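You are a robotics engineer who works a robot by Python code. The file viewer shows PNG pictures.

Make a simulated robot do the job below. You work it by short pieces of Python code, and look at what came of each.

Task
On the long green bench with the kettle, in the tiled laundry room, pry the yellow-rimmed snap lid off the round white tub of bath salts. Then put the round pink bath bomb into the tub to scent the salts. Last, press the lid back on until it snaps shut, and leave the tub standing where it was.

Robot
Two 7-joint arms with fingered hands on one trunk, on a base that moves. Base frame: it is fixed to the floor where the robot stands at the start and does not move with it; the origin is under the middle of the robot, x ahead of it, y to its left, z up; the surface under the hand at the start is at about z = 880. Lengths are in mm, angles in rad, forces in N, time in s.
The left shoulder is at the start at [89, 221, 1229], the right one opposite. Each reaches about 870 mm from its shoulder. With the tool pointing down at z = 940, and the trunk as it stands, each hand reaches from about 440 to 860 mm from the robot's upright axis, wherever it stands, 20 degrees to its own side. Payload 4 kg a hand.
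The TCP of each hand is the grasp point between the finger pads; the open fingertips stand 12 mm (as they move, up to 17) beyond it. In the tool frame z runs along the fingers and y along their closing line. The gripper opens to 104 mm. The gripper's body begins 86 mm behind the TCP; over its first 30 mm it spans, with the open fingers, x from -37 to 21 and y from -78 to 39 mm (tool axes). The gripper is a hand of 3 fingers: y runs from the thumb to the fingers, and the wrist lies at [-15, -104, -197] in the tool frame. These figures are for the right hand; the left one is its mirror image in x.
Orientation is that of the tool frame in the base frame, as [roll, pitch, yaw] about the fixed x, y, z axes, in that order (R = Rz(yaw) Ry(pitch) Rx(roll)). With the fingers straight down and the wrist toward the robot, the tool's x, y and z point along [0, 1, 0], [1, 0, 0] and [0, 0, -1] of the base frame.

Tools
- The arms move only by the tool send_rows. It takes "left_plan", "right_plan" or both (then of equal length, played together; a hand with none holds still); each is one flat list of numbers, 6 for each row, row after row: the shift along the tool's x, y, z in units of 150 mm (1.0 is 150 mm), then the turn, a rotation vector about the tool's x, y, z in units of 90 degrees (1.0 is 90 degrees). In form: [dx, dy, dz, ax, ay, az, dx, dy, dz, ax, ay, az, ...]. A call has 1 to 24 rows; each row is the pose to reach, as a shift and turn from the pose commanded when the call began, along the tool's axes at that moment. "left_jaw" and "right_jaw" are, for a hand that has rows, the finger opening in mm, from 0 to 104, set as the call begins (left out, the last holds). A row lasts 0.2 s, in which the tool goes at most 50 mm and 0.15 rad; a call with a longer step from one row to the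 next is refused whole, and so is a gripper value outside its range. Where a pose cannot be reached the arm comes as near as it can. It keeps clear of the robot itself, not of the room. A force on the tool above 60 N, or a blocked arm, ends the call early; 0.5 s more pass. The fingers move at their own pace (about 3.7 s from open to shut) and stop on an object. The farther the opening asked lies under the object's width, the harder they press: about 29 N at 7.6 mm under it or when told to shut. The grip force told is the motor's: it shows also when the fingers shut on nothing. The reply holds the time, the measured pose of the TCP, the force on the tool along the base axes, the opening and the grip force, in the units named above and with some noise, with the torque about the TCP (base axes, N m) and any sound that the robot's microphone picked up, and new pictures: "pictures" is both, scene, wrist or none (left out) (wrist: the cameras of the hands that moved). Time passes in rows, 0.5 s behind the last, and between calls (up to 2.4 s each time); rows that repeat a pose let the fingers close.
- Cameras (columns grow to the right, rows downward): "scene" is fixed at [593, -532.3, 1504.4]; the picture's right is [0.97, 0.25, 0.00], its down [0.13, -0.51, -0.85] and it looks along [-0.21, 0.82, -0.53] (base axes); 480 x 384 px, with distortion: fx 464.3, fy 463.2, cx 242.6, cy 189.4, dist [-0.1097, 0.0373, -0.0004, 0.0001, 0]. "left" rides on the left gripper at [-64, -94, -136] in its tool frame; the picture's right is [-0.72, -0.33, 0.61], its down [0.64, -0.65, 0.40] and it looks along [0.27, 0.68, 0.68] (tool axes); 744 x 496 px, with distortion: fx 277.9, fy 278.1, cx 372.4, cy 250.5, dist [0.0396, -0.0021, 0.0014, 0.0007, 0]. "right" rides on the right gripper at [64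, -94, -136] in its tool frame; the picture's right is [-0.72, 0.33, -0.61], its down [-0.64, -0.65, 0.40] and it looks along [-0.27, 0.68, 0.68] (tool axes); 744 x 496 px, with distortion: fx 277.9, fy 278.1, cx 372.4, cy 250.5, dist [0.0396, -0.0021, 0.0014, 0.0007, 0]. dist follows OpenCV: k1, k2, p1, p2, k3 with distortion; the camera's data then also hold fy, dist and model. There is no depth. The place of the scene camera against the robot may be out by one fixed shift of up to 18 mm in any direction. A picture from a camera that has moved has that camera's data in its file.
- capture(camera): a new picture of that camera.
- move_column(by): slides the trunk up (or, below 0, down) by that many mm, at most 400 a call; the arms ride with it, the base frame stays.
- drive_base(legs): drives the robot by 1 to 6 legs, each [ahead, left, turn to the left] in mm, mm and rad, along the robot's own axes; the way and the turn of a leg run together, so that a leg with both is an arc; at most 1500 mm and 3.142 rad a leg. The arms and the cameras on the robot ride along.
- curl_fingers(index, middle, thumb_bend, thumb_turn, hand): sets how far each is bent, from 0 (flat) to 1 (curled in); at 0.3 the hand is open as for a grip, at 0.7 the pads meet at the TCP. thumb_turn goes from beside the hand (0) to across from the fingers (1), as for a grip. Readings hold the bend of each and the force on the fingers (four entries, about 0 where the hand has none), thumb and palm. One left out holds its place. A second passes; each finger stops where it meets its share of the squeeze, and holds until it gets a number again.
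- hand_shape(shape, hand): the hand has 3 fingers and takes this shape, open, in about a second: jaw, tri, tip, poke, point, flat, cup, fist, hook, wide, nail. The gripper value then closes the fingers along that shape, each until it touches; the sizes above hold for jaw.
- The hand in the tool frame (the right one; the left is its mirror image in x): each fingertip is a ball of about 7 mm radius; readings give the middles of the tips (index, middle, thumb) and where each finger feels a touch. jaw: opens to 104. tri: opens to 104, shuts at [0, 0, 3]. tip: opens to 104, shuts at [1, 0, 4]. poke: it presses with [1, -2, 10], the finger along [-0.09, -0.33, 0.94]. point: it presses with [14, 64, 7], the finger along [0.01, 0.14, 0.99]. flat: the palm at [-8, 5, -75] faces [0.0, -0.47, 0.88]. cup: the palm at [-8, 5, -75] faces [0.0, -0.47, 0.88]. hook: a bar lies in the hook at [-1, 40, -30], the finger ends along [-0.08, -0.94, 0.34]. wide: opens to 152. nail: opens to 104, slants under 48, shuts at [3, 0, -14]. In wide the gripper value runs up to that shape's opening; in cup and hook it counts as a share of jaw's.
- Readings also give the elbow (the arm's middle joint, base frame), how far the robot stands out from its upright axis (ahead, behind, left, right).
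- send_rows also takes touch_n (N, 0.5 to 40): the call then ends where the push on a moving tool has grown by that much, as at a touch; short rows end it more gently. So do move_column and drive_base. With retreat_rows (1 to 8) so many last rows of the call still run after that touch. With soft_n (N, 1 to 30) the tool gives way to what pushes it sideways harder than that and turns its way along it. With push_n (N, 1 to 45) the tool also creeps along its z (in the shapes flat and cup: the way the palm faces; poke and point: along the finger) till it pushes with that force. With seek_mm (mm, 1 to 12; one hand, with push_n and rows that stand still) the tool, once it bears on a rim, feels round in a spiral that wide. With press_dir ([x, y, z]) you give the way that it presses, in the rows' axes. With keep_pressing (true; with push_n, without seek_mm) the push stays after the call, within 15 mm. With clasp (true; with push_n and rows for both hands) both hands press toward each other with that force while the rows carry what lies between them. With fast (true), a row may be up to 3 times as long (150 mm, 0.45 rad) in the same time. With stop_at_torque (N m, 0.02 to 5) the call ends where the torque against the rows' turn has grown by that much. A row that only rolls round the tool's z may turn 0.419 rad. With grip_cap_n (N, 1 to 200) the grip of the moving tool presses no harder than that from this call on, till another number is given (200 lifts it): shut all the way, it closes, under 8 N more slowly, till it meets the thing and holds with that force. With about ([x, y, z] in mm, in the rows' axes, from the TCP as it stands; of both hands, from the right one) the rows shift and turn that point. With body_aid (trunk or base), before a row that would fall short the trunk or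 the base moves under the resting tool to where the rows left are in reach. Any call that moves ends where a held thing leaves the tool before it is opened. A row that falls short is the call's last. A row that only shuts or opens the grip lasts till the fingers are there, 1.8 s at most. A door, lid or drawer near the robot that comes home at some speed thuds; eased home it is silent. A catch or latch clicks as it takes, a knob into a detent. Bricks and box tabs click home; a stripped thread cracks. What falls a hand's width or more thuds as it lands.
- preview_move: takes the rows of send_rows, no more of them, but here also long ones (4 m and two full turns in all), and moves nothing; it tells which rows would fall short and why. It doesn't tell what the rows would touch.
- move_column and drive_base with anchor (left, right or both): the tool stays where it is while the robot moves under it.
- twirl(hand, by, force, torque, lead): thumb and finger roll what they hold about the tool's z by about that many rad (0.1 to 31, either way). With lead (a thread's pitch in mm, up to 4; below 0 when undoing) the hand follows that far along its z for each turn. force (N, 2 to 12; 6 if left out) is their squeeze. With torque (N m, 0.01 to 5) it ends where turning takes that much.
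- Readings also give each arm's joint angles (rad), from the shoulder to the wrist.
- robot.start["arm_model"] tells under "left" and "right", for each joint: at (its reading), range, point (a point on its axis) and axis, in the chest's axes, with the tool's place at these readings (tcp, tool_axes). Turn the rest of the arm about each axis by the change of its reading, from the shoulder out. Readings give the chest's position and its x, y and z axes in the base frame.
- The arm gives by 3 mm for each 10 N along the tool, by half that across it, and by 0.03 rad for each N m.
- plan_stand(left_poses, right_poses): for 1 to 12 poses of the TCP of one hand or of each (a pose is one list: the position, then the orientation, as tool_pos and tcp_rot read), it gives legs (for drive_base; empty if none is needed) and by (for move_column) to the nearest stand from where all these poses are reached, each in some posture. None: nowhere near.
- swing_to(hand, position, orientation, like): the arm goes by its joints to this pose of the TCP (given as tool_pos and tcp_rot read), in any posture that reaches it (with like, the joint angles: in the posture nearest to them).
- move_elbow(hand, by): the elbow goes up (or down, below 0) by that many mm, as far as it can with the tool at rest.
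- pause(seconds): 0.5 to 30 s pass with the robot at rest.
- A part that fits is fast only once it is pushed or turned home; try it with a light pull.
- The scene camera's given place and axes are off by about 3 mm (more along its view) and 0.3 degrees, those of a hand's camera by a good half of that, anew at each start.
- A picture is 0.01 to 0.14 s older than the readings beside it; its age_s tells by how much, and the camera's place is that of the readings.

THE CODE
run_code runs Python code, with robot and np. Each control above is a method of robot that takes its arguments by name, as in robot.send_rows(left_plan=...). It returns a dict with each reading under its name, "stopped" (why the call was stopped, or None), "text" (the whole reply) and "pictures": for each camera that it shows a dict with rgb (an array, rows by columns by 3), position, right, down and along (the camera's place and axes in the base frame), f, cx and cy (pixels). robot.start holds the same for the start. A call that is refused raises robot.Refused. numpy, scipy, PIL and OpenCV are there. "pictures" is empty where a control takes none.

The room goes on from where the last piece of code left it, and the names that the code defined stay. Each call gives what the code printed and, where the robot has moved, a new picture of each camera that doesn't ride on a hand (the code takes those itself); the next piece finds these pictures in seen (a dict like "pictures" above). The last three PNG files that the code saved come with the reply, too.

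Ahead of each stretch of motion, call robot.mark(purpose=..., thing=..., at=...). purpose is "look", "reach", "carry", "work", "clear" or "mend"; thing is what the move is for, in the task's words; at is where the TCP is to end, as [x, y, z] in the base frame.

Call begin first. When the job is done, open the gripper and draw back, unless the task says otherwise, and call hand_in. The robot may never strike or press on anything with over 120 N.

Request:
begin()

```text
The code runs in /workdir/runs/start0.
clock: 0.0
left_tool_pos: [567.3, 266.0, 1268.8]
left_tcp_rot: [3.142, 0.001, 1.569]
left_force: [0.2, -0.4, -0.3]
left_ft_torque: [0.01, -0.01, -0.04]
left_grip_width: 103.7
left_grasp_force: 0.1
left_shape: jaw
left_bend: [0.3, 0.3, 0.3, 0.97]
left_finger forces: [0.0, 0.0, 0.0, 0.0, 0.0, 0.0]
left_fingertips: [[-6.4, 58.0, 3.1], [11.3, 58.9, 3.6], [0.2, -59.0, 2.6]]
left_joint angles: [1.182, 1.063, -0.258, 1.798, 1.154, -1.939, 0.667]
left_elbow: [318.9, 443.2, 1232.6]
right_tool_pos: [483.9, -159.1, 1274.3]
right_tcp_rot: [-3.139, -0.001, 1.572]
right_force: [-0.6, 0.6, -0.4]
right_ft_torque: [0.01, 0.0, 0.0]
right_grip_width: 103.4
right_grasp_force: 0.1
right_shape: jaw
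right_bend: [0.3, 0.3, 0.3, 0.97]
right_finger forces: [0.0, 0.0, 0.0, 0.1, 0.0, 0.1]
right_fingertips: [[5.7, 57.9, 2.6], [-10.7, 59.3, 4.2], [-0.7, -59.0, 1.7]]
right_joint angles: [1.489, 1.18, -0.616, 2.08, -1.689, 1.866, -1.99]
right_elbow: [308.6, -444.5, 1307.8]
trunk travel left (down, up): [-632.0, 308.0]
robot x, y, heading: [1.8, -4.1, -0.002]
stands out: [644.0, 340.0, 528.0, 517.0]
chest position: [4.1, 0.4, 1215.5]
chest axes: [[1.0, 0.0, -0.0026], [0.0, 1.0, -0.0002], [0.0026, 0.0002, 1.0]]
at 0 s; pictures: scene
```

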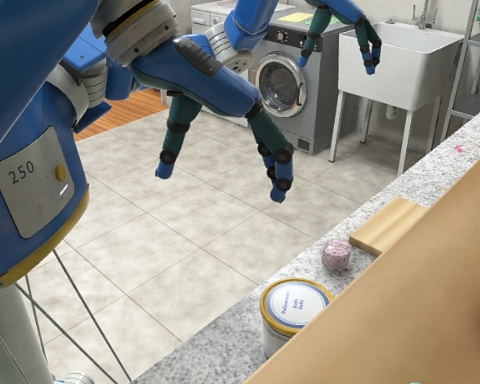

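```python
from PIL import Image
import cv2, json
print(robot.start.keys())
print(robot.start['arm_model'])
P={}
for c in ['scene','left','right']:
    r=robot.capture(camera=c)
    p=r['pictures'][c]
    P[c]=p
    print(c,{k:v for k,v in p.items() if k!='rgb'})
    im=Image.fromarray(p['rgb']); im=im.resize((im.width*2,im.height*2),Image.LANCZOS); im.save(f'{c}.png')
```

```text
dict_keys(['stopped', 'text', 'clock', 'left_tool_pos', 'left_tcp_rot', 'left_force', 'left_ft_torque', 'left_grip_width', 'left_grasp_force', 'left_shape', 'left_bend', 'left_finger forces', 'left_fingertips', 'left_joint angles', 'left_elbow', 'right_tool_pos', 'right_tcp_rot', 'right_force', 'right_ft_torque', 'right_grip_width', 'right_grasp_force', 'right_shape', 'right_bend', 'right_finger forces', 'right_fingertips', 'right_joint angles', 'right_elbow', 'trunk travel left (down, up)', 'robot x, y, heading', 'stands out', 'chest position', 'chest axes', 'pictures', 'arm_model'])
{'left': {'at': [1.18089, 1.06378, -0.25831, 1.79682, 1.15366, -1.93958, 0.66602], 'range': [[-1.15192, 2.96706], [-0.40143, 2.56563], [-2.56563, 2.56563], [0.03491, 2.51327], [-2.86234, 2.86234], [-2.00713, 2.00713], [-3.00197, 3.00197]], 'point': [[66.8, 154.7, 1.1], [85.9, 220.9, 13.4], [150.1, 292.1, 8.0], [315.6, 445.7, 17.6], [376.1, 405.5, 95.7], [455.8, 280.1, 254.7], [489.0, 280.1, 211.0]], 'axis': [[0.0008, -0.9553, -0.2958], [0.3778, -0.2736, 0.8846], [-0.6682, -0.7419, 0.0559], [0.5232, -0.522, -0.6737], [-0.3658, 0.5764, -0.7307], [-0.4919, -0.7863, -0.374], [-0.6051, -0.0002, 0.7961]], 'slides': [False, False, False, False, False, False, False], 'tcp': [561.0, 265.0, 57.9], 'tool_axes': [[0.0, 1.0, 0.0002], [1.0, 0.0, 0.0042], [0.0042, 0.0002, -1.0]]}, 'right': {'at': [1.48842, 1.17984, -0.61558, 2.08096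, -1.69035, 1.86523, -1.98985], 'range': [[-1.15192, 2.96706], [-0.40143, 2.56563], [-2.56563, 2.56563], [0.03491, 2.51327], [-2.86234, 2.86234], [-2.00713, 2.00713], [-3.00197, 3.00197]], 'point': [[66.8, -155.3, 1.0], [87.4, -219.7, 19.2], [148.3, -291.9, 36.4], [305.7, -442.8, 95.6], [343.5, -364.5, 157.4], [372.7, -174.3, 258.9], [406.0, -174.3, 215.1]], 'axis': [[-0.0008, -0.9554, 0.2953], [-0.0797, -0.2943, -0.9524], [0.6346, -0.7518, 0.1792], [-0.5816, -0.3119, 0.7513], [0.1342, 0.8742, 0.4667], [-0.7273, 0.4068, -0.5528], [0.6052, 0.0002, -0.7961]], 'slides': [False, False, False, False, False, False, False], 'tcp': [478.0, -159.1, 62.1], 'tool_axes': [[-0.0003, 1.0, 0.0001], [1.0, 0.0003, 0.0042], [0.0042, 0.0001, -1.0]]}}
scene {'position': array([ 593. , -532.3, 1504.4]), 'right': array([0.9693, 0.246 , 0.    ]), 'down': array([ 0.1294, -0.51  , -0.8504]), 'along': array([-0.2092,  0.8243, -0.5262]), 'f': 464.3, 'cx': 242.6, 'cy': 189.4, 'fy': 463.2, 'dist': array([-1.097e-01,  3.730e-02, -4.000e-04,  1.000e-04,  0.000e+00]), 'model': 'radial', 'age_s': 0.067}
left {'position': array([ 474.1,  202.2, 1406.8]), 'right': array([-0.3277, -0.7189, -0.613 ]), 'down': array([-0.6522,  0.6415, -0.4039]), 'along': array([ 0.6836,  0.2674, -0.6791]), 'f': 277.9, 'cx': 372.4, 'cy': 250.5, 'fy': 278.1, 'dist': array([ 0.0396, -0.0021,  0.0014,  0.0007,  0.    ]), 'model': 'radial', 'age_s': 0.044}
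right {'position': array([ 390.7,  -94.5, 1410.9]), 'right': array([ 0.3275, -0.7184,  0.6137]), 'down': array([-0.6526, -0.6417, -0.403 ]), 'along': array([ 0.6833, -0.2685, -0.6789]), 'f': 277.9, 'cx': 372.4, 'cy': 250.5, 'fy': 278.1, 'dist': array([ 0.0396, -0.0021,  0.0014,  0.0007,  0.    ]), 'model': 'radial', 'age_s': 0.032}
at 0 s; pictures: scene.png, left.png, right.png
```

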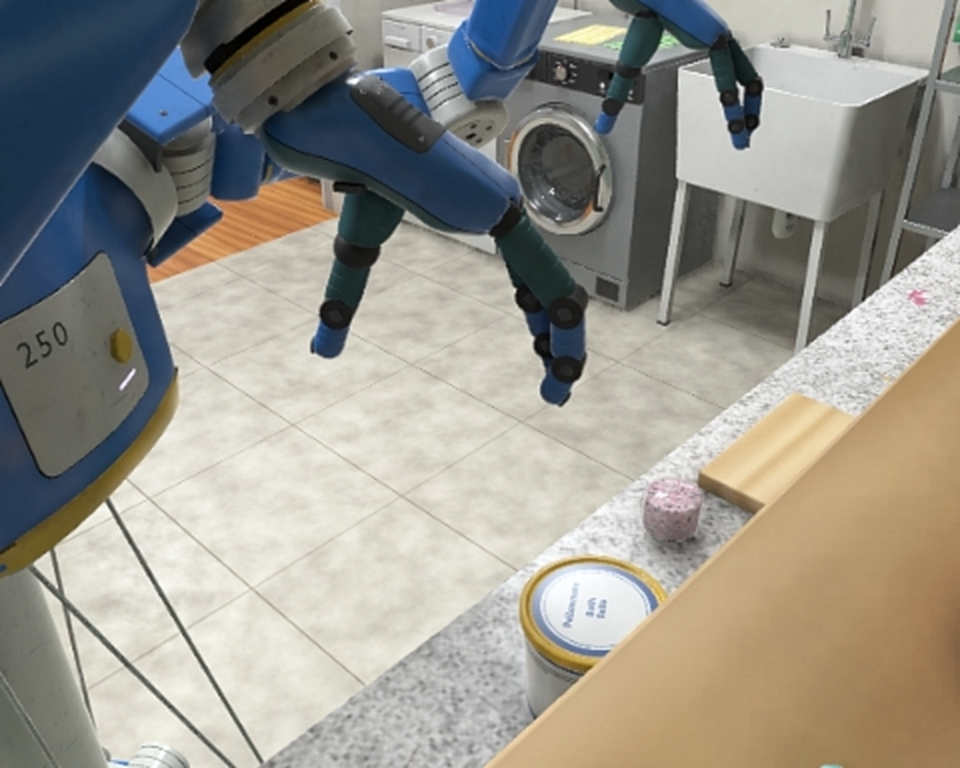

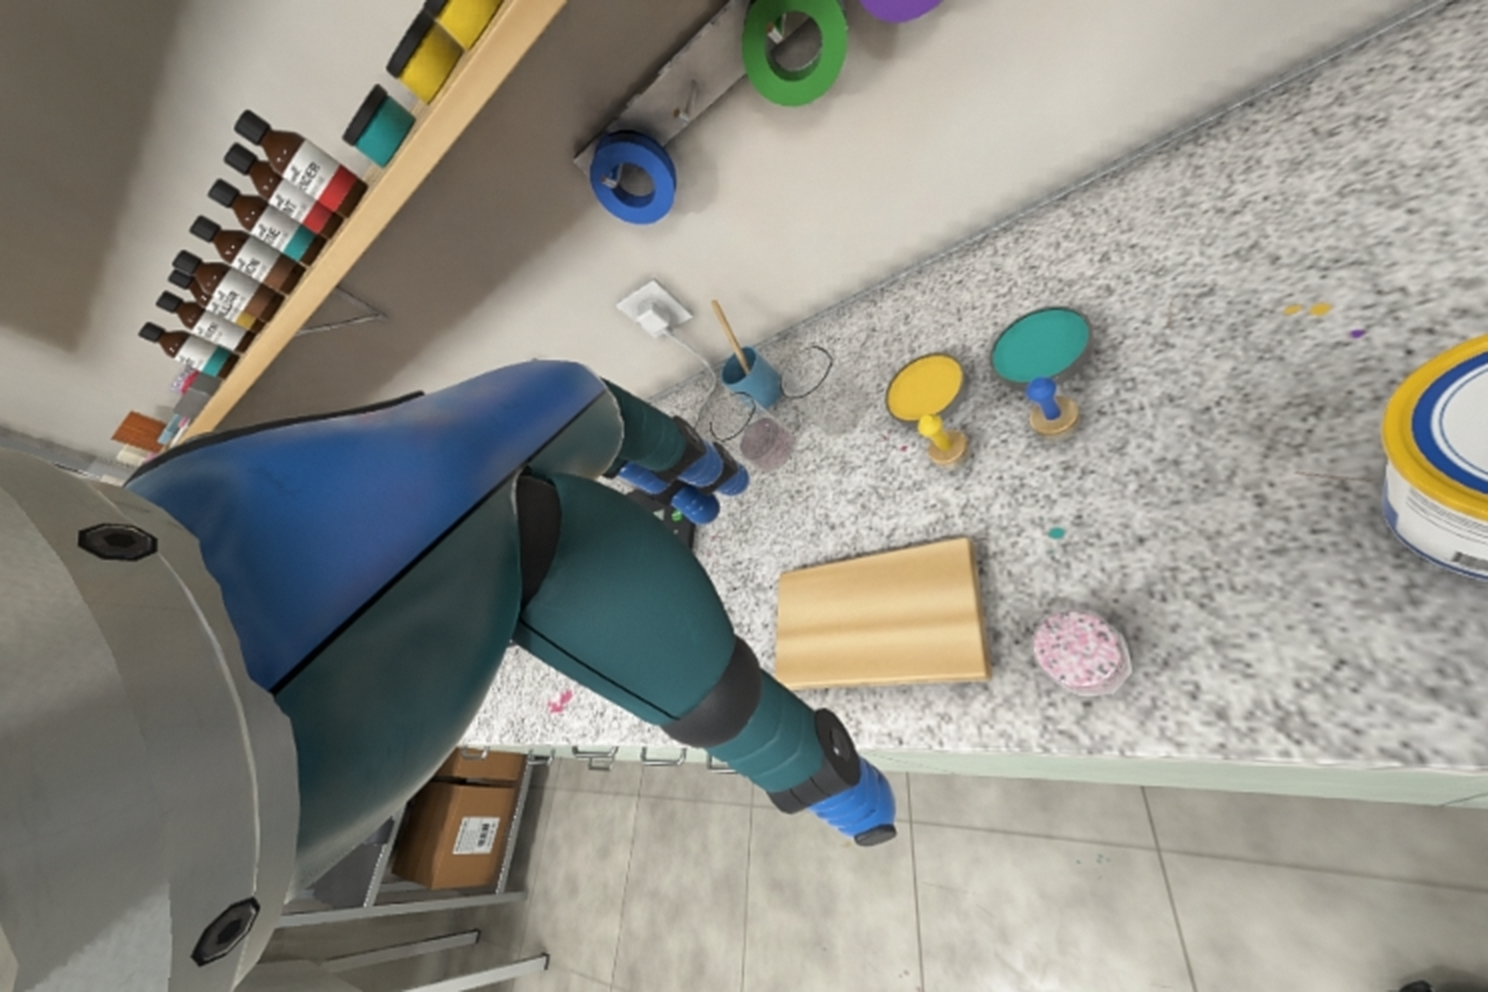

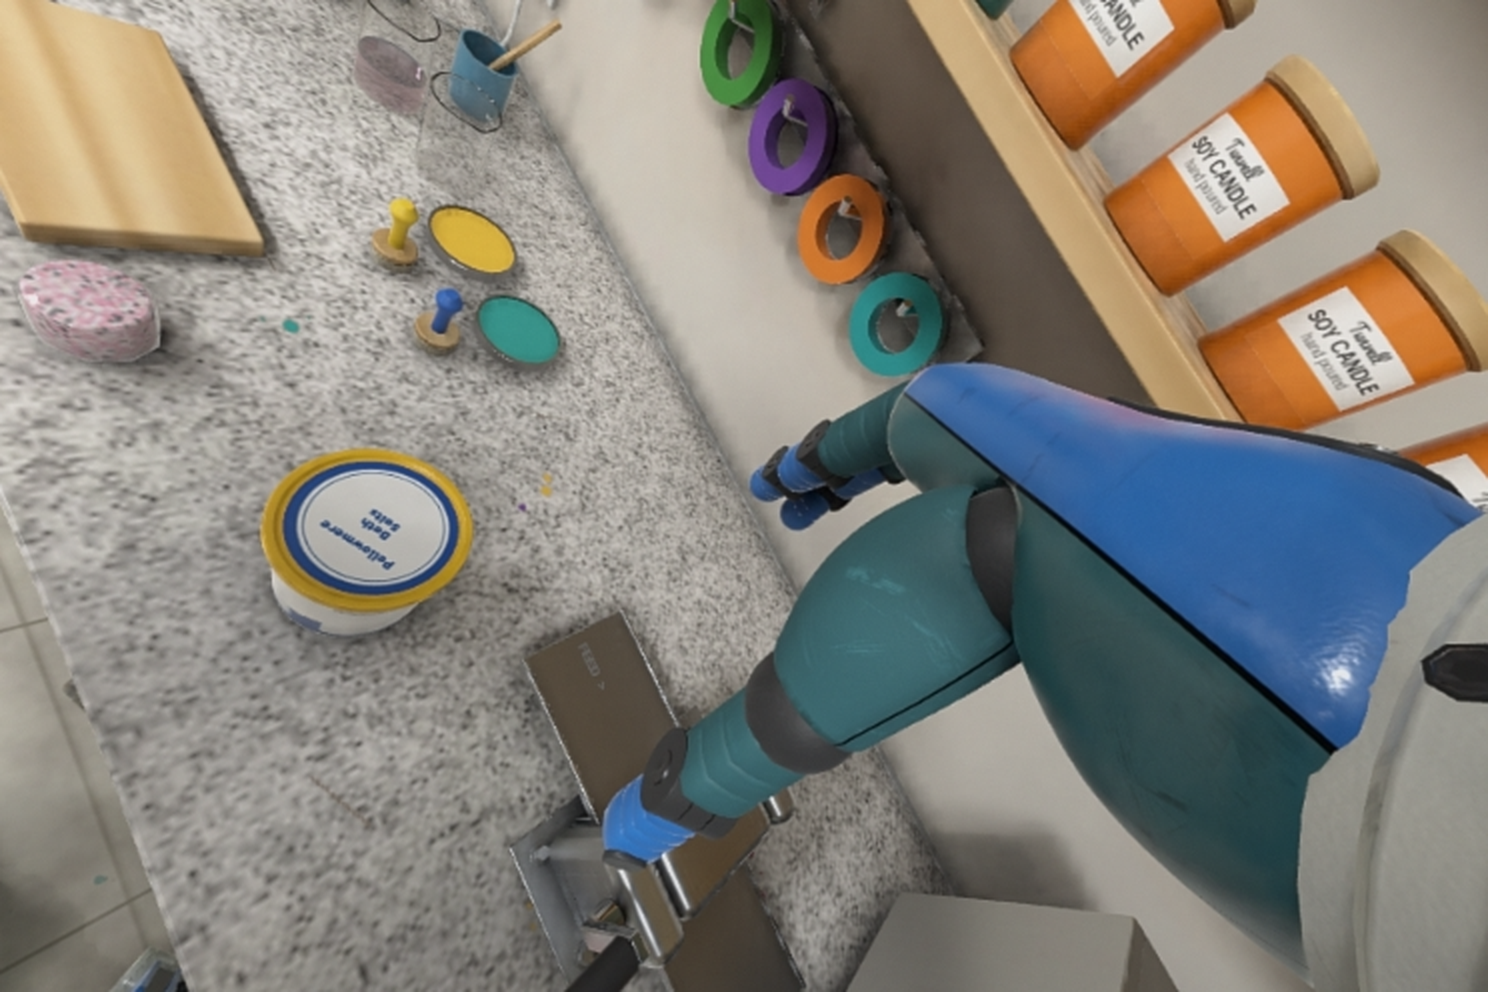

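```python
from scipy.spatial.transform import Rotation as Rot
from scipy.optimize import least_squares
def K(p): return np.array([[p['f'],0,p['cx']],[0,p.get('fy',p['f']),p['cy']],[0,0,1.]])
def Rc(p):
    M=np.array([p['right'],p['down'],p['along']],float); u,s,vt=np.linalg.svd(M); return u@vt
def ray(p,uv):
    n=cv2.undistortPoints(np.array([[uv]],float),K(p),np.array(p['dist']))[0,0]
    d=Rc(p).T@np.array([n[0],n[1],1.]); return np.array(p['position'],float),d/np.linalg.norm(d)
def proj(p,X):
    X=np.atleast_2d(np.array(X,float)); c=(X-p['position'])@Rc(p).T
    return cv2.projectPoints(c,np.zeros(3),np.zeros(3),K(p),np.array(p['dist']))[0][:,0]
def onz(p,uv,z):
    o,d=ray(p,uv); return o+d*(z-o[2])/d[2]
def tri(*pu):
    A=np.zeros((3,3));b=np.zeros(3);rs=[]
    for p,uv in pu:
        o,d=ray(p,uv);M=np.eye(3)-np.outer(d,d);A+=M;b+=M@o;rs.append((M,o))
    X=np.linalg.solve(A,b); return X,[np.linalg.norm(M@(X-o)) for M,o in rs]
def crop(p,box,s,name,pts=None,lines=None):
    x0,y0,x1,y1=box
    im=cv2.resize(np.ascontiguousarray(p['rgb'][y0:y1,x0:x1]),None,fx=s,fy=s,interpolation=cv2.INTER_CUBIC)
    f=lambda u,v:(int(round((u-x0+.5)*s-.5)),int(round((v-y0+.5)*s-.5)))
    st=10 if s>=6 else (20 if s>=3 else 50)
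    for u in range((x0//st+1)*st,x1,st):
        cv2.line(im,(f(u,0)[0],0),(f(u,0)[0],8),(255,0,0),1); cv2.putText(im,str(u),(f(u,0)[0]-12,20),0,0.4,(255,0,0),1)
    for v in range((y0//st+1)*st,y1,st):
        cv2.line(im,(0,f(0,v)[1]),(8,f(0,v)[1]),(255,0,0),1); cv2.putText(im,str(v),(10,f(0,v)[1]+4),0,0.4,(255,0,0),1)
    if pts is not None:
        for u,v in pts:
            if abs(u)<1e4 and abs(v)<1e4: cv2.circle(im,f(u,v),1,(255,0,0),-1)
    Image.fromarray(im).save(name)
crop(P['right'],(110,205,260,335),7,'a.png')
crop(P['scene'],(240,225,370,370),7,'b.png')
crop(P['left'],(494,150,744,370),4,'c.png')
print(tri((P['right'],(186,263)),(P['scene'],(296,304))))
print(tri((P['right'],(43,147)),(P['scene'],(336,247)),(P['left'],(538,324))))
```

```text
(array([551.74471464, -29.76888051, 996.5594335 ]), [np.float64(4.099955142161515), np.float64(4.099955142161643)])
(array([602.37332661, 206.18409311, 931.39095658]), [np.float64(1.178205639490109), np.float64(7.056672869731356), np.float64(5.935004810247976)])
at 0 s; pictures: a.png, b.png, c.png
```

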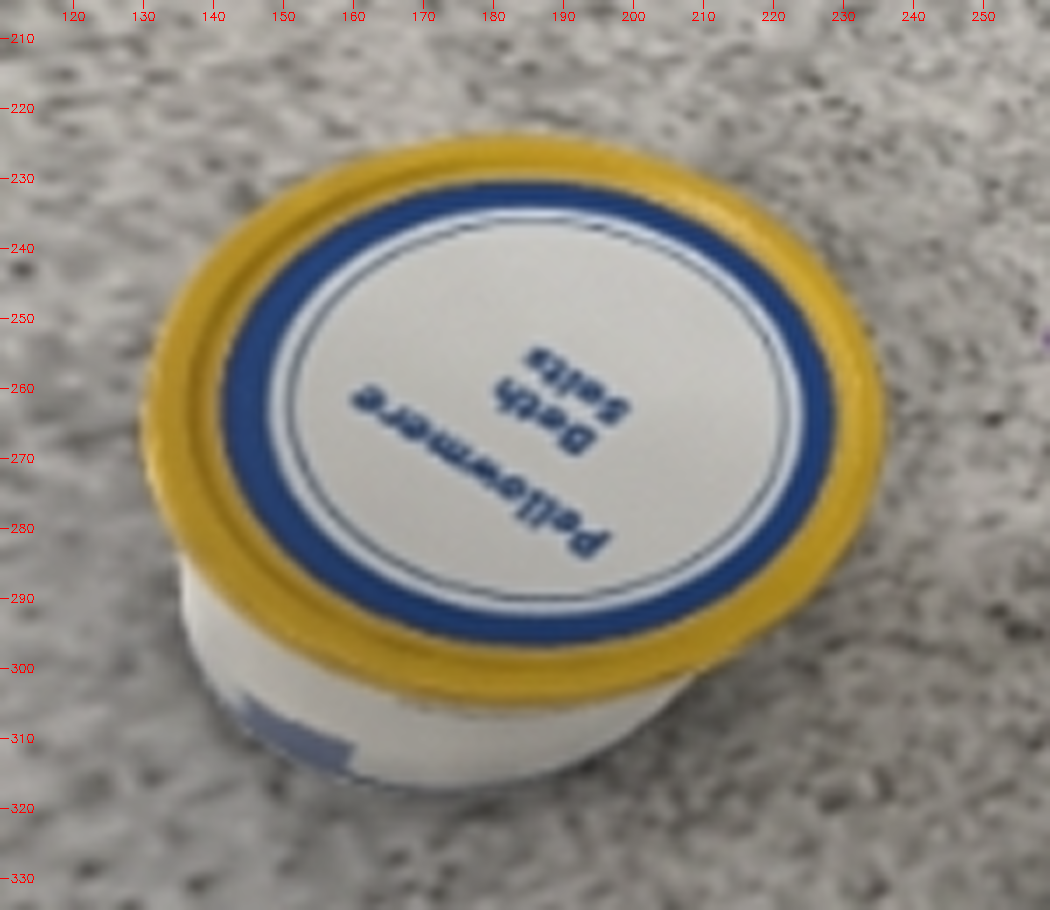

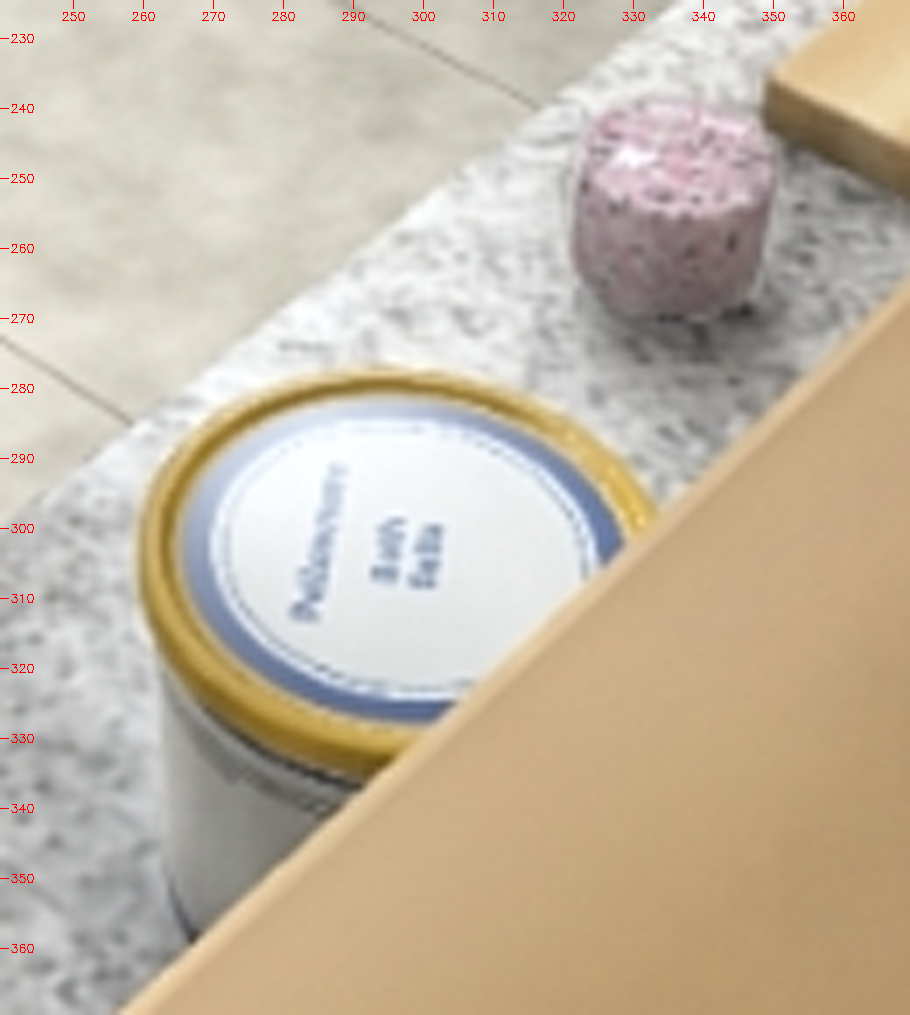

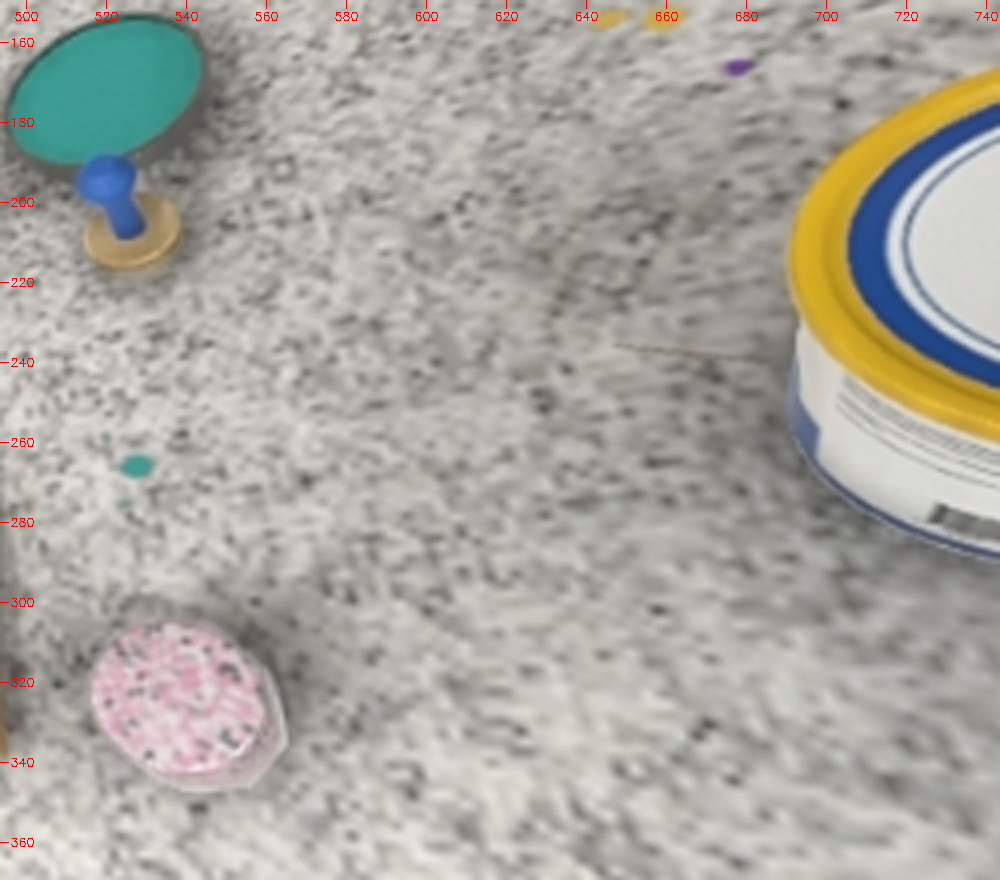

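```python
print(tri((P['right'],(145.3,162.7)),(P['left'],(527.7,266))))
print(tri((P['right'],(261,253.7)),(P['left'],(678,166.3))))
def c2p(pts,box,s): return np.array([[(x+.5)/s-.5+box[0],(y+.5)/s-.5+box[1]] for x,y in pts])
# blue ring outer boundary
bR=c2p([(220,405),(245,310),(330,227),(430,189),(525,180),(640,197),(750,255),(817,335),(835,415),(805,520),(720,602),(630,637),(530,647),(400,620),(290,548),(235,475)],(110,205),7)
bL=c2p([(848,243),(866,192),(920,140),(995,103),(862,295),(910,345),(995,388)],(494,150),4)
bS=c2p([(181,545),(205,470),(280,413),(380,394),(480,413),(570,470),(620,535),(200,615),(270,685),(350,716),(420,723)],(240,225),7)
for z in (960,970,980,990,1000,1010):
    out=[]
    for p,b in ((P['right'],bR),(P['left'],bL),(P['scene'],bS)):
        X=np.array([onz(p,u,z)[:2] for u in b])
        s=least_squares(lambda c:np.linalg.norm(X-c[:2],axis=1)-c[2],[550,-20,55]); out.append(np.round(s.x,1))
    print(z,*out)
def res(c):
    return np.concatenate([[np.linalg.norm(onz(p,u,c[3])[:2]-c[:2])-c[2] for u in b] for p,b in ((P['right'],bR),(P['left'],bL))])
s=least_squares(res,[550,-20,55,990]);print(s.x,np.round(s.fun,1))
```

```text
(array([704.16612441, 155.9919131 , 890.27151837]), [np.float64(2.0539414118364046), np.float64(2.053941411836486)])
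(array([700.8954722 , -88.76917712, 886.02215718]), [np.float64(1.5434535029699188), np.float64(1.5434535029701628)])
960 [573.8 -23.5  52.3] [570.1 -49.4  52.4] [546.4   4.6  51.3]
970 [569.7 -25.1  51.1] [567.9 -43.8  51.2] [547.2  -5.3  50.3]
980 [565.7 -26.7  50. ] [565.8 -38.1  50. ] [548.1 -15.1  49.4]
990 [561.6 -28.3  48.8] [563.6 -32.5  48.9] [548.9 -25.   48.5]
1000 [557.6 -29.8  47.6] [561.5 -26.9  47.7] [549.8 -34.9  47.5]
1010 [553.5 -31.4  46.5] [559.3 -21.3  46.5] [550.6 -44.7  46.6]
[560.59803158 -29.16783541  48.58428623 994.36454952] [ 0.5  0.7  0.4 -0.4 -1.  -1.1 -1.2 -0.9 -1.1 -0.7  0.2  0.3  0.3 -0.
 -0.3  0.4  0.8  1.4  2.   1.9 -0.  -0.7 -1.3]
at 0 s; pictures: none, as the robot has not moved
```

```python
def circ(c,r,z,n=90):
    a=np.linspace(0,2*np.pi,n,endpoint=False); return np.c_[c[0]+r*np.cos(a),c[1]+r*np.sin(a),np.full(n,z)]
pR=P['right']
cR=(560.3,-28.8)
pts=np.vstack([proj(pR,circ(cR,57.5,992)),proj(pR,circ(cR,58,984,45)),proj(pR,circ(cR,52,886))])
crop(pR,(110,205,260,335),7,'a.png',pts)
pS=P['scene'];cS=(549.2,-28)
pts=np.vstack([proj(pS,circ(cS,57.5,992)),proj(pS,circ(cS,58,984,45)),proj(pS,circ(cS,52,886))])
crop(pS,(240,255,370,384),7,'b.png',pts)
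pL=P['left'];cL=(563,-30.8)
pts=np.vstack([proj(pL,circ(cL,57.5,992)),proj(pL,circ(cL,58,984,45)),proj(pL,circ(cL,52,886))])
crop(pL,(644,150,744,310),6,'c.png',pts)
```

```text
at 0 s; pictures: a.png, b.png, c.png
```

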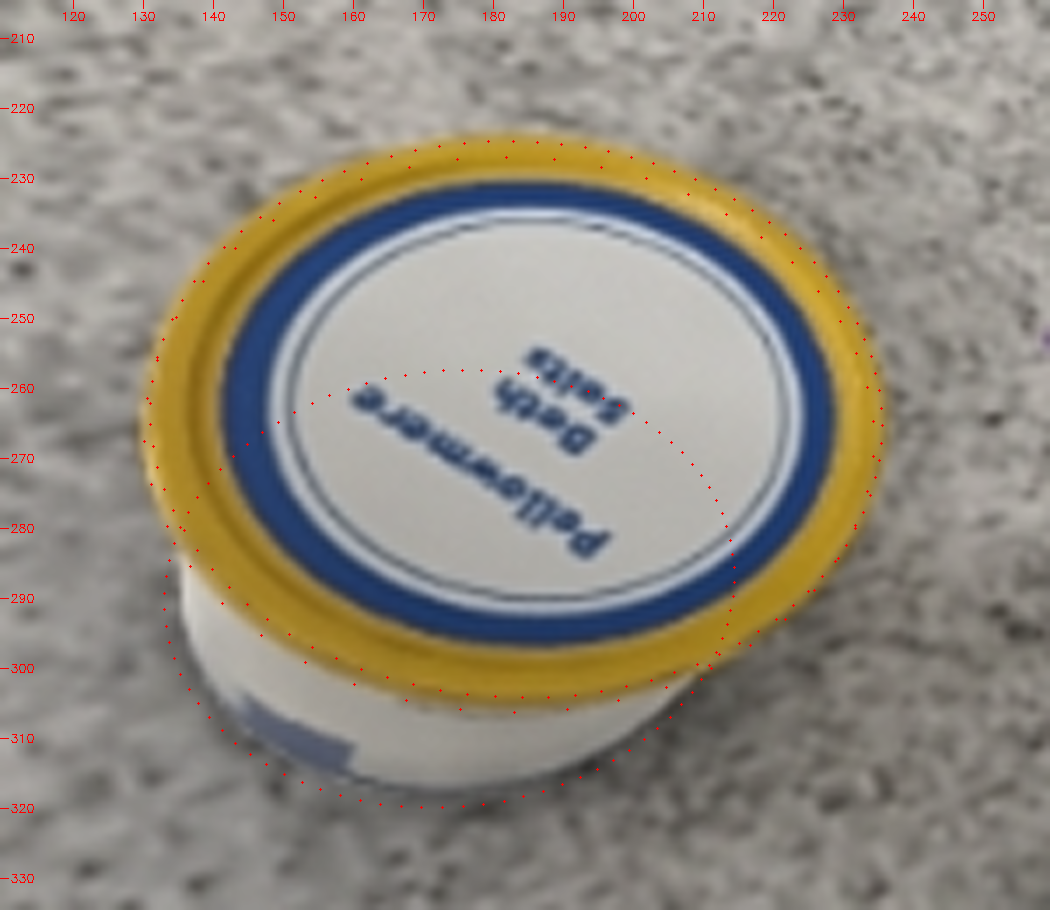

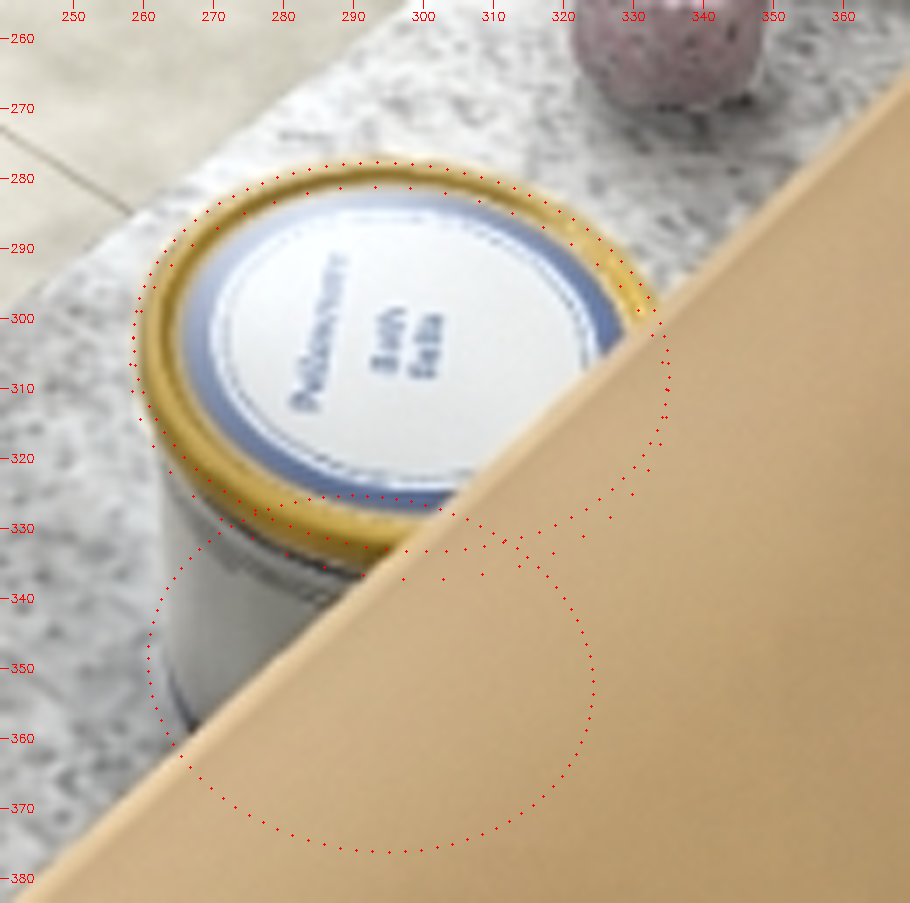

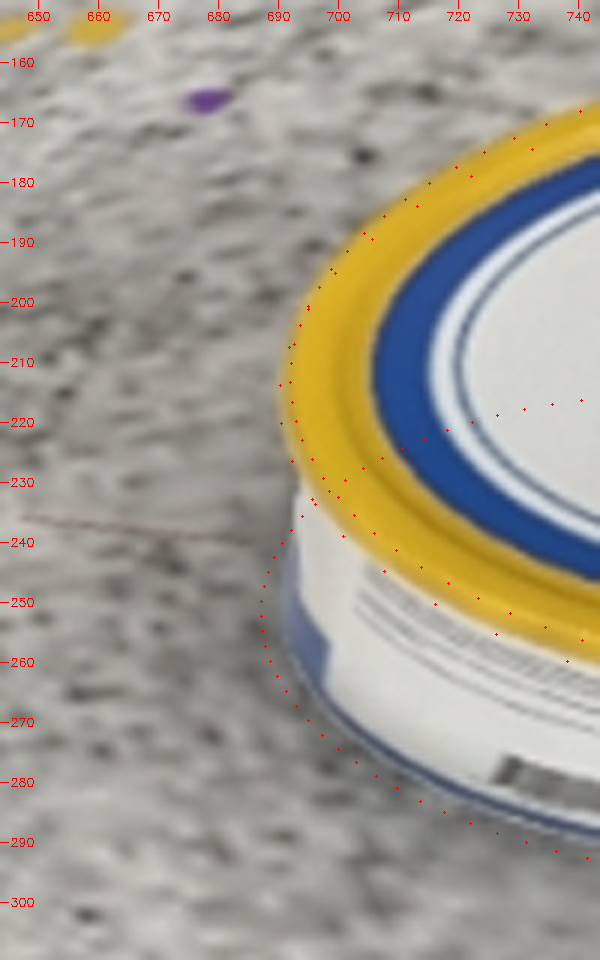

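```python
def topdown(p,z,name,xr=(300,1150),yr=(-650,650),s=0.8):
    xs=np.arange(xr[1],xr[0],-1/s); ys=np.arange(yr[1],yr[0],-1/s)
    Y,X=np.meshgrid(ys,xs); W=np.c_[X.ravel(),Y.ravel(),np.full(X.size,z)]
    c=(W-p['position'])@Rc(p).T
    xn=c[:,0]/c[:,2];yn=c[:,1]/c[:,2];r2=xn**2+yn**2;k1,k2,p1,p2,k3=p['dist']
    f=1+k1*r2+k2*r2*r2
    u=(xn*f+2*p1*xn*yn+p2*(r2+2*xn*xn))*p['f']+p['cx']; v=(yn*f+p1*(r2+2*yn*yn)+2*p2*xn*yn)*p['fy']+p['cy']
    bad=(c[:,2]<1)|(r2>4); u[bad]=-9
    im=cv2.remap(np.ascontiguousarray(p['rgb']),u.reshape(X.shape).astype('f4'),v.reshape(X.shape).astype('f4'),cv2.INTER_CUBIC)
    st=100 if s<2 else 20
    for x in range((xr[0]//st+1)*st,xr[1],st):
        r=int((xr[1]-x)*s); cv2.line(im,(0,r),(12,r),(255,0,0),1); cv2.putText(im,str(x),(14,r+4),0,0.4,(255,0,0),1)
        for y in range((yr[0]//st+1)*st,yr[1],st): cv2.circle(im,(int((yr[1]-y)*s),r),1,(255,0,0),-1)
    for y in range((yr[0]//st+1)*st,yr[1],st):
        cc=int((yr[1]-y)*s); cv2.putText(im,str(y),(cc-12,14),0,0.4,(255,0,0),1)
    Image.fromarray(im).save(name)
topdown(pR,887,'a.png');topdown(pL,887,'b.png')
print([onz(pL,u,887).round() for u in ((430,374),(743,384))],[onz(pR,u,887).round() for u in ((0,245),(93,495))])
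```

```text
[array([649., 415., 887.]), array([468.,  92., 887.])] [array([492., 143., 887.]), array([ 335., -133.,  887.])]
at 0 s; pictures: a.png, b.png
```

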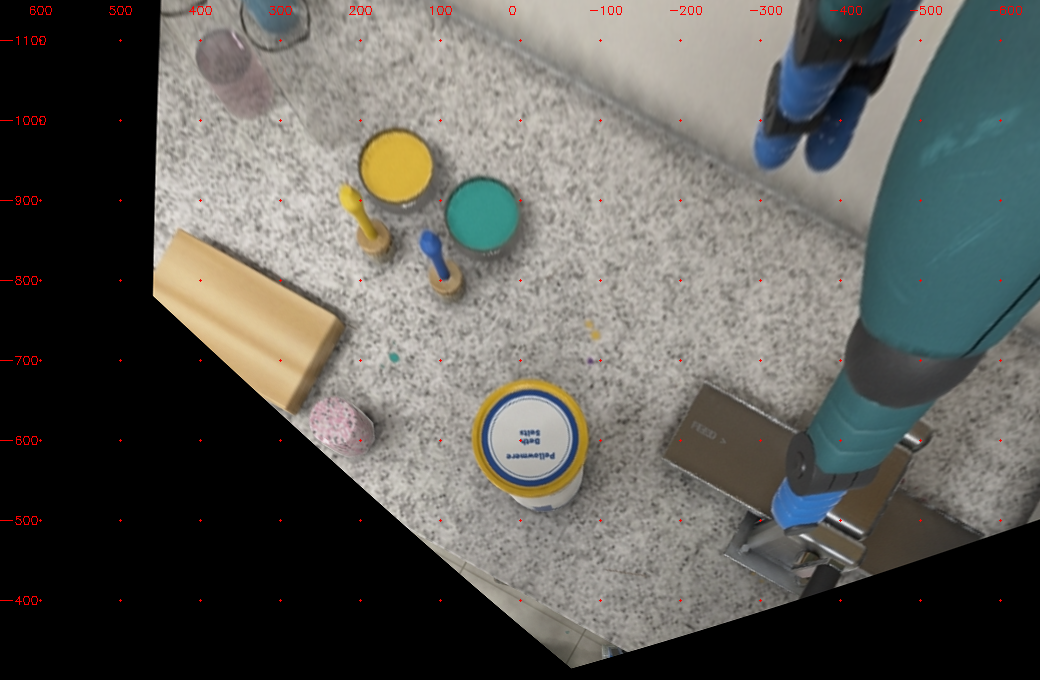

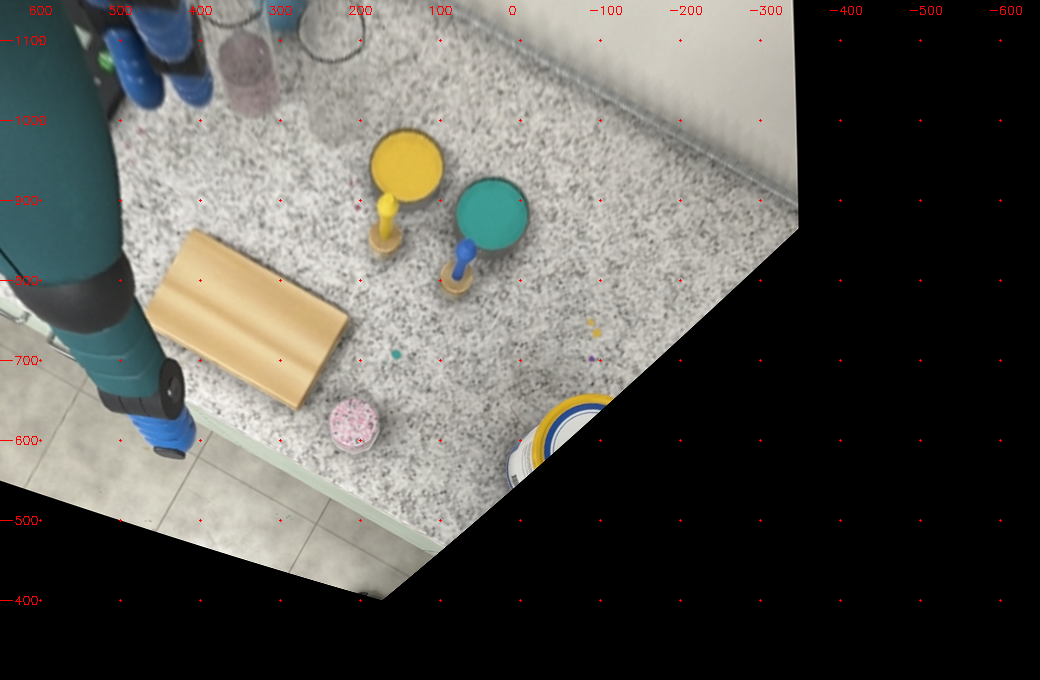

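```python
np.set_printoptions(suppress=True,precision=3,linewidth=160)
S=robot.start
def pose(r,h): return np.array(r[h+'_tool_pos'],float),Rot.from_euler('xyz',r[h+'_tcp_rot']).as_matrix()
CMD={h:pose(S,h) for h in ('left','right')}
def Rdown(deg):
    a=np.radians(deg); y=np.array([np.cos(a),np.sin(a),0]); z=np.array([0,0,-1.]); return np.c_[np.cross(y,z),y,z]
def Rside(az,tilt):
    a=np.radians(az);t=np.radians(tilt); z=np.array([np.cos(a)*np.cos(t),np.sin(a)*np.cos(t),-np.sin(t)]); y=np.array([-np.sin(a),np.cos(a),0]); return np.c_[np.cross(y,z),y,z]
def rows(ref,poses):
    p0,R0=ref; out=[]
    for p,R in poses:
        out+=list(R0.T@(np.array(p)-p0)/150)+list(Rot.from_matrix(R0.T@R).as_rotvec()/(np.pi/2))
    return [float(v) for v in out]
def ease(n,k=0.5):
    t=np.arange(1,n+1)/n; return (1-k)*t+k*(3*t*t-2*t**3)
def path(a,b,n,ctrl=(),k=0.5,rot_end=1.0):
    pts=[np.array(a[0],float)]+[np.array(c,float) for c in ctrl]+[np.array(b[0],float)]
    rv=Rot.from_matrix(a[1].T@b[1]).as_rotvec()
    def bez(t):
        q=pts
        while len(q)>1: q=[(1-t)*q[i]+t*q[i+1] for i in range(len(q)-1)]
        return q[0]
    T=np.linspace(0,1,200);B=np.array([bez(t) for t in T]);L=np.r_[0,np.cumsum(np.linalg.norm(np.diff(B,axis=0),axis=1))]
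    out=[]
    for s in ease(n,k):
        t=np.interp(s*L[-1],L,T) if L[-1]>1e-6 else s
        out.append((bez(t),a[1]@Rot.from_rotvec(rv*min(1,s/rot_end)).as_matrix()))
    return out
def steps(a,ps):
    q=[a]+ps
    return max(np.linalg.norm(q[i+1][0]-q[i][0]) for i in range(len(ps))),max(Rot.from_matrix(q[i][1].T@q[i+1][1]).magnitude() for i in range(len(ps)))
TUB=np.array([561,-29.])
RL=Rside(-65,15); RR=Rdown(40)
gL=np.array([*TUB,935]); preL=gL-95*RL[:,2]
preR=np.array([*TUB,1050])
pl=path(CMD['left'],(preL,RL),18,ctrl=[preL-110*RL[:,2]+[0,0,30]]); pr=path(CMD['right'],(preR,RR),18,ctrl=[preR+[0,0,110]])
print(preL,steps(CMD['left'],pl),steps(CMD['right'],pr))
r=robot.preview_move(left_plan=rows(CMD['left'],pl+[(gL,RL)]),right_plan=rows(CMD['right'],pr+[(np.array([*TUB,985]),RR)]))
print(r['text'])
```

```text
[522.219  54.165 959.588] (np.float64(26.888645414881378), 0.09485050158787783) (np.float64(19.399934658544606), 0.0482785573084607)
every row is in reach
left fingertips at the last pose, as now bent (base frame): [[615.0, -9.0, 942.0], [615.0, -5.0, 926.0], [508.0, -56.0, 937.0]]
right fingertips at the last pose, as now bent (base frame): [[602.0, 13.0, 984.0], [614.0, 0.0, 983.0], [516.0, -67.0, 985.0]]
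at 0 s; pictures: scene
```

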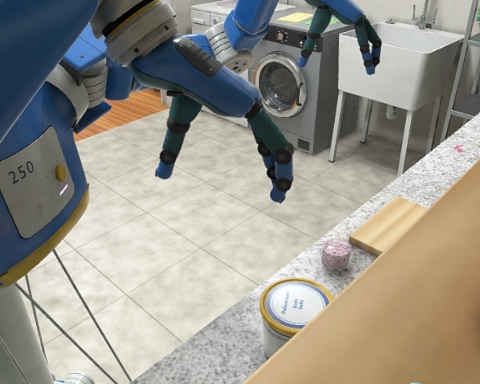

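```python
LAST=None
def show(r,hs=('left','right')):
    print('t',r['clock'],'stopped',r['stopped'])
    for h in hs:
        print(' ',h,r[h+'_tool_pos'],r[h+'_tcp_rot'],'F',r[h+'_force'],'T',r[h+'_ft_torque'],'w',r[h+'_grip_width'],'g',r[h+'_grasp_force'])
        print('     tips',r[h+'_fingertips'],'ff',r[h+'_finger forces'],'q',r[h+'_joint angles'],'elb',r[h+'_elbow'])
    for k in r:
        if k not in S: print('  ',k,r[k])
def go(left=None,right=None,**kw):
    global LAST
    a={}
    if left: a['left_plan']=rows(CMD['left'],left)
    if right: a['right_plan']=rows(CMD['right'],right)
    r=robot.send_rows(**a,**kw); LAST=r
    for h,ps in (('left',left),('right',right)):
        if ps: CMD[h]=(np.array(ps[-1][0],float),ps[-1][1]) if (r['stopped'] is None and 'push_n' not in kw and 'soft_n' not in kw) else pose(r,h)
    show(r); return r
def save(p,name,s=2):
    im=Image.fromarray(p['rgb']); im.resize((int(im.width*s),int(im.height*s)),Image.LANCZOS).save(name)
robot.mark(purpose='reach',thing='tub of bath salts (left hand) and its yellow-rimmed snap lid (right hand)',at=[561,-29,985])
r=robot.hand_shape(shape='wide',hand='left')
r=robot.hand_shape(shape='wide',hand='right'); show(r)
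r=go(pl,pr,left_jaw=145,right_jaw=140,pictures='both')
print(r['text'])
P1=r['pictures']
save(P1['left'],'left.png');save(P1['right'],'right.png');save(P1['scene'],'scene.png')
```

```text
t 1.9 stopped None
  left [567.2, 265.9, 1268.9] [3.142, 0.001, 1.569] F [0.7, 0.3, 0.1] T [0.02, -0.04, 0.02] w 150.8 g 0.0
     tips [[-5.5, 83.3, -14.6], [11.1, 82.2, -13.3], [0.9, -83.8, -15.6]] ff [0.1, 0.0, 0.0, 0.1, 0.0, 0.0] q [1.182, 1.063, -0.258, 1.796, 1.154, -1.941, 0.667] elb [316.9, 447.7, 1231.6]
  right [484.3, -159.0, 1274.0] [-3.139, -0.001, 1.572] F [-0.2, -0.7, 0.2] T [-0.04, 0.0, -0.02] w 150.8 g 0.1
     tips [[6.2, 82.4, -13.2], [-10.5, 81.8, -12.7], [2.4, -83.2, -15.2]] ff [0.1, 0.0, 0.0, 0.1, 0.0, 0.0] q [1.489, 1.18, -0.616, 2.08, -1.691, 1.866, -1.991] elb [311.2, -441.6, 1310.3]
t 6.7 stopped None
  left [519.8, 53.8, 960.6] [3.141, 1.306, 2.006] F [0.5, -1.8, 0.5] T [0.01, 0.02, 0.0] w 144.4 g 0.0
     tips [[-6.3, 78.6, -11.3], [10.6, 80.3, -10.2], [-0.4, -79.5, -12.1]] ff [0.1, 0.1, 0.1, 0.0, 0.0, 0.0] q [-0.101, 0.316, -0.342, 2.168, 0.302, -0.588, 1.391] elb [64.0, 316.4, 907.9]
  right [560.4, -28.6, 1052.6] [3.138, 0.008, 2.268] F [0.5, 0.1, -0.3] T [0.03, 0.0, 0.02] w 140.9 g 0.1
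     tips [[6.5, 76.3, -10.7], [-10.4, 77.1, -7.7], [0.0, -77.5, -9.1]] ff [0.0, 0.0, 0.0, 0.0, 0.0, 0.1] q [1.197, 0.885, -0.958, 1.934, -1.988, 1.208, -2.564] elb [358.9, -396.7, 1189.5]
   left joints allow a turn about the tool's z of [5.585, -2.269]
   right joints allow a turn about the tool's z of [6.283, -0.175]
clock: 6.7
left_tool_pos: [519.8, 53.8, 960.6]
left_tcp_rot: [3.141, 1.306, 2.006]
left_force: [0.5, -1.8, 0.5]
left_ft_torque: [0.01, 0.02, 0.0]
left_grip_width: 144.4
left_grasp_force: 0.0
left_shape: wide
left_bend: [0.17, 0.18, 0.0, 1.0]
left_finger forces: [0.1, 0.1, 0.1, 0.0, 0.0, 0.0]
left_fingertips: [[-6.3, 78.6, -11.3], [10.6, 80.3, -10.2], [-0.4, -79.5, -12.1]]
left_joint angles: [-0.101, 0.316, -0.342, 2.168, 0.302, -0.588, 1.391]
left_elbow: [64.0, 316.4, 907.9]
right_tool_pos: [560.4, -28.6, 1052.6]
right_tcp_rot: [3.138, 0.008, 2.268]
right_force: [0.5, 0.1, -0.3]
right_ft_torque: [0.03, 0.0, 0.02]
right_grip_width: 140.9
right_grasp_force: 0.1
right_shape: wide
right_bend: [0.19, 0.2, 0.0, 1.0]
right_finger forces: [0.0, 0.0, 0.0, 0.0, 0.0, 0.1]
right_fingertips: [[6.5, 76.3, -10.7], [-10.4, 77.1, -7.7], [0.0, -77.5, -9.1]]
right_joint angles: [1.197, 0.885, -0.958, 1.934, -1.988, 1.208, -2.564]
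right_elbow: [358.9, -396.7, 1189.5]
left joints allow a turn about the tool's z of: [5.585, -2.269]
right joints allow a turn about the tool's z of: [6.283, -0.175]
trunk travel left (down, up): [-632.0, 308.0]
robot x, y, heading: [1.8, -4.1, -0.002]
stands out: [642.0, 340.0, 383.0, 465.0]
chest position: [2.4, -1.3, 1217.3]
chest axes: [[1.0, 0.0, -0.0021], [0.0, 1.0, 0.0001], [0.0021, -0.0001, 1.0]]
at 7 s; pictures: scene, left.png, right.png, scene.png
```

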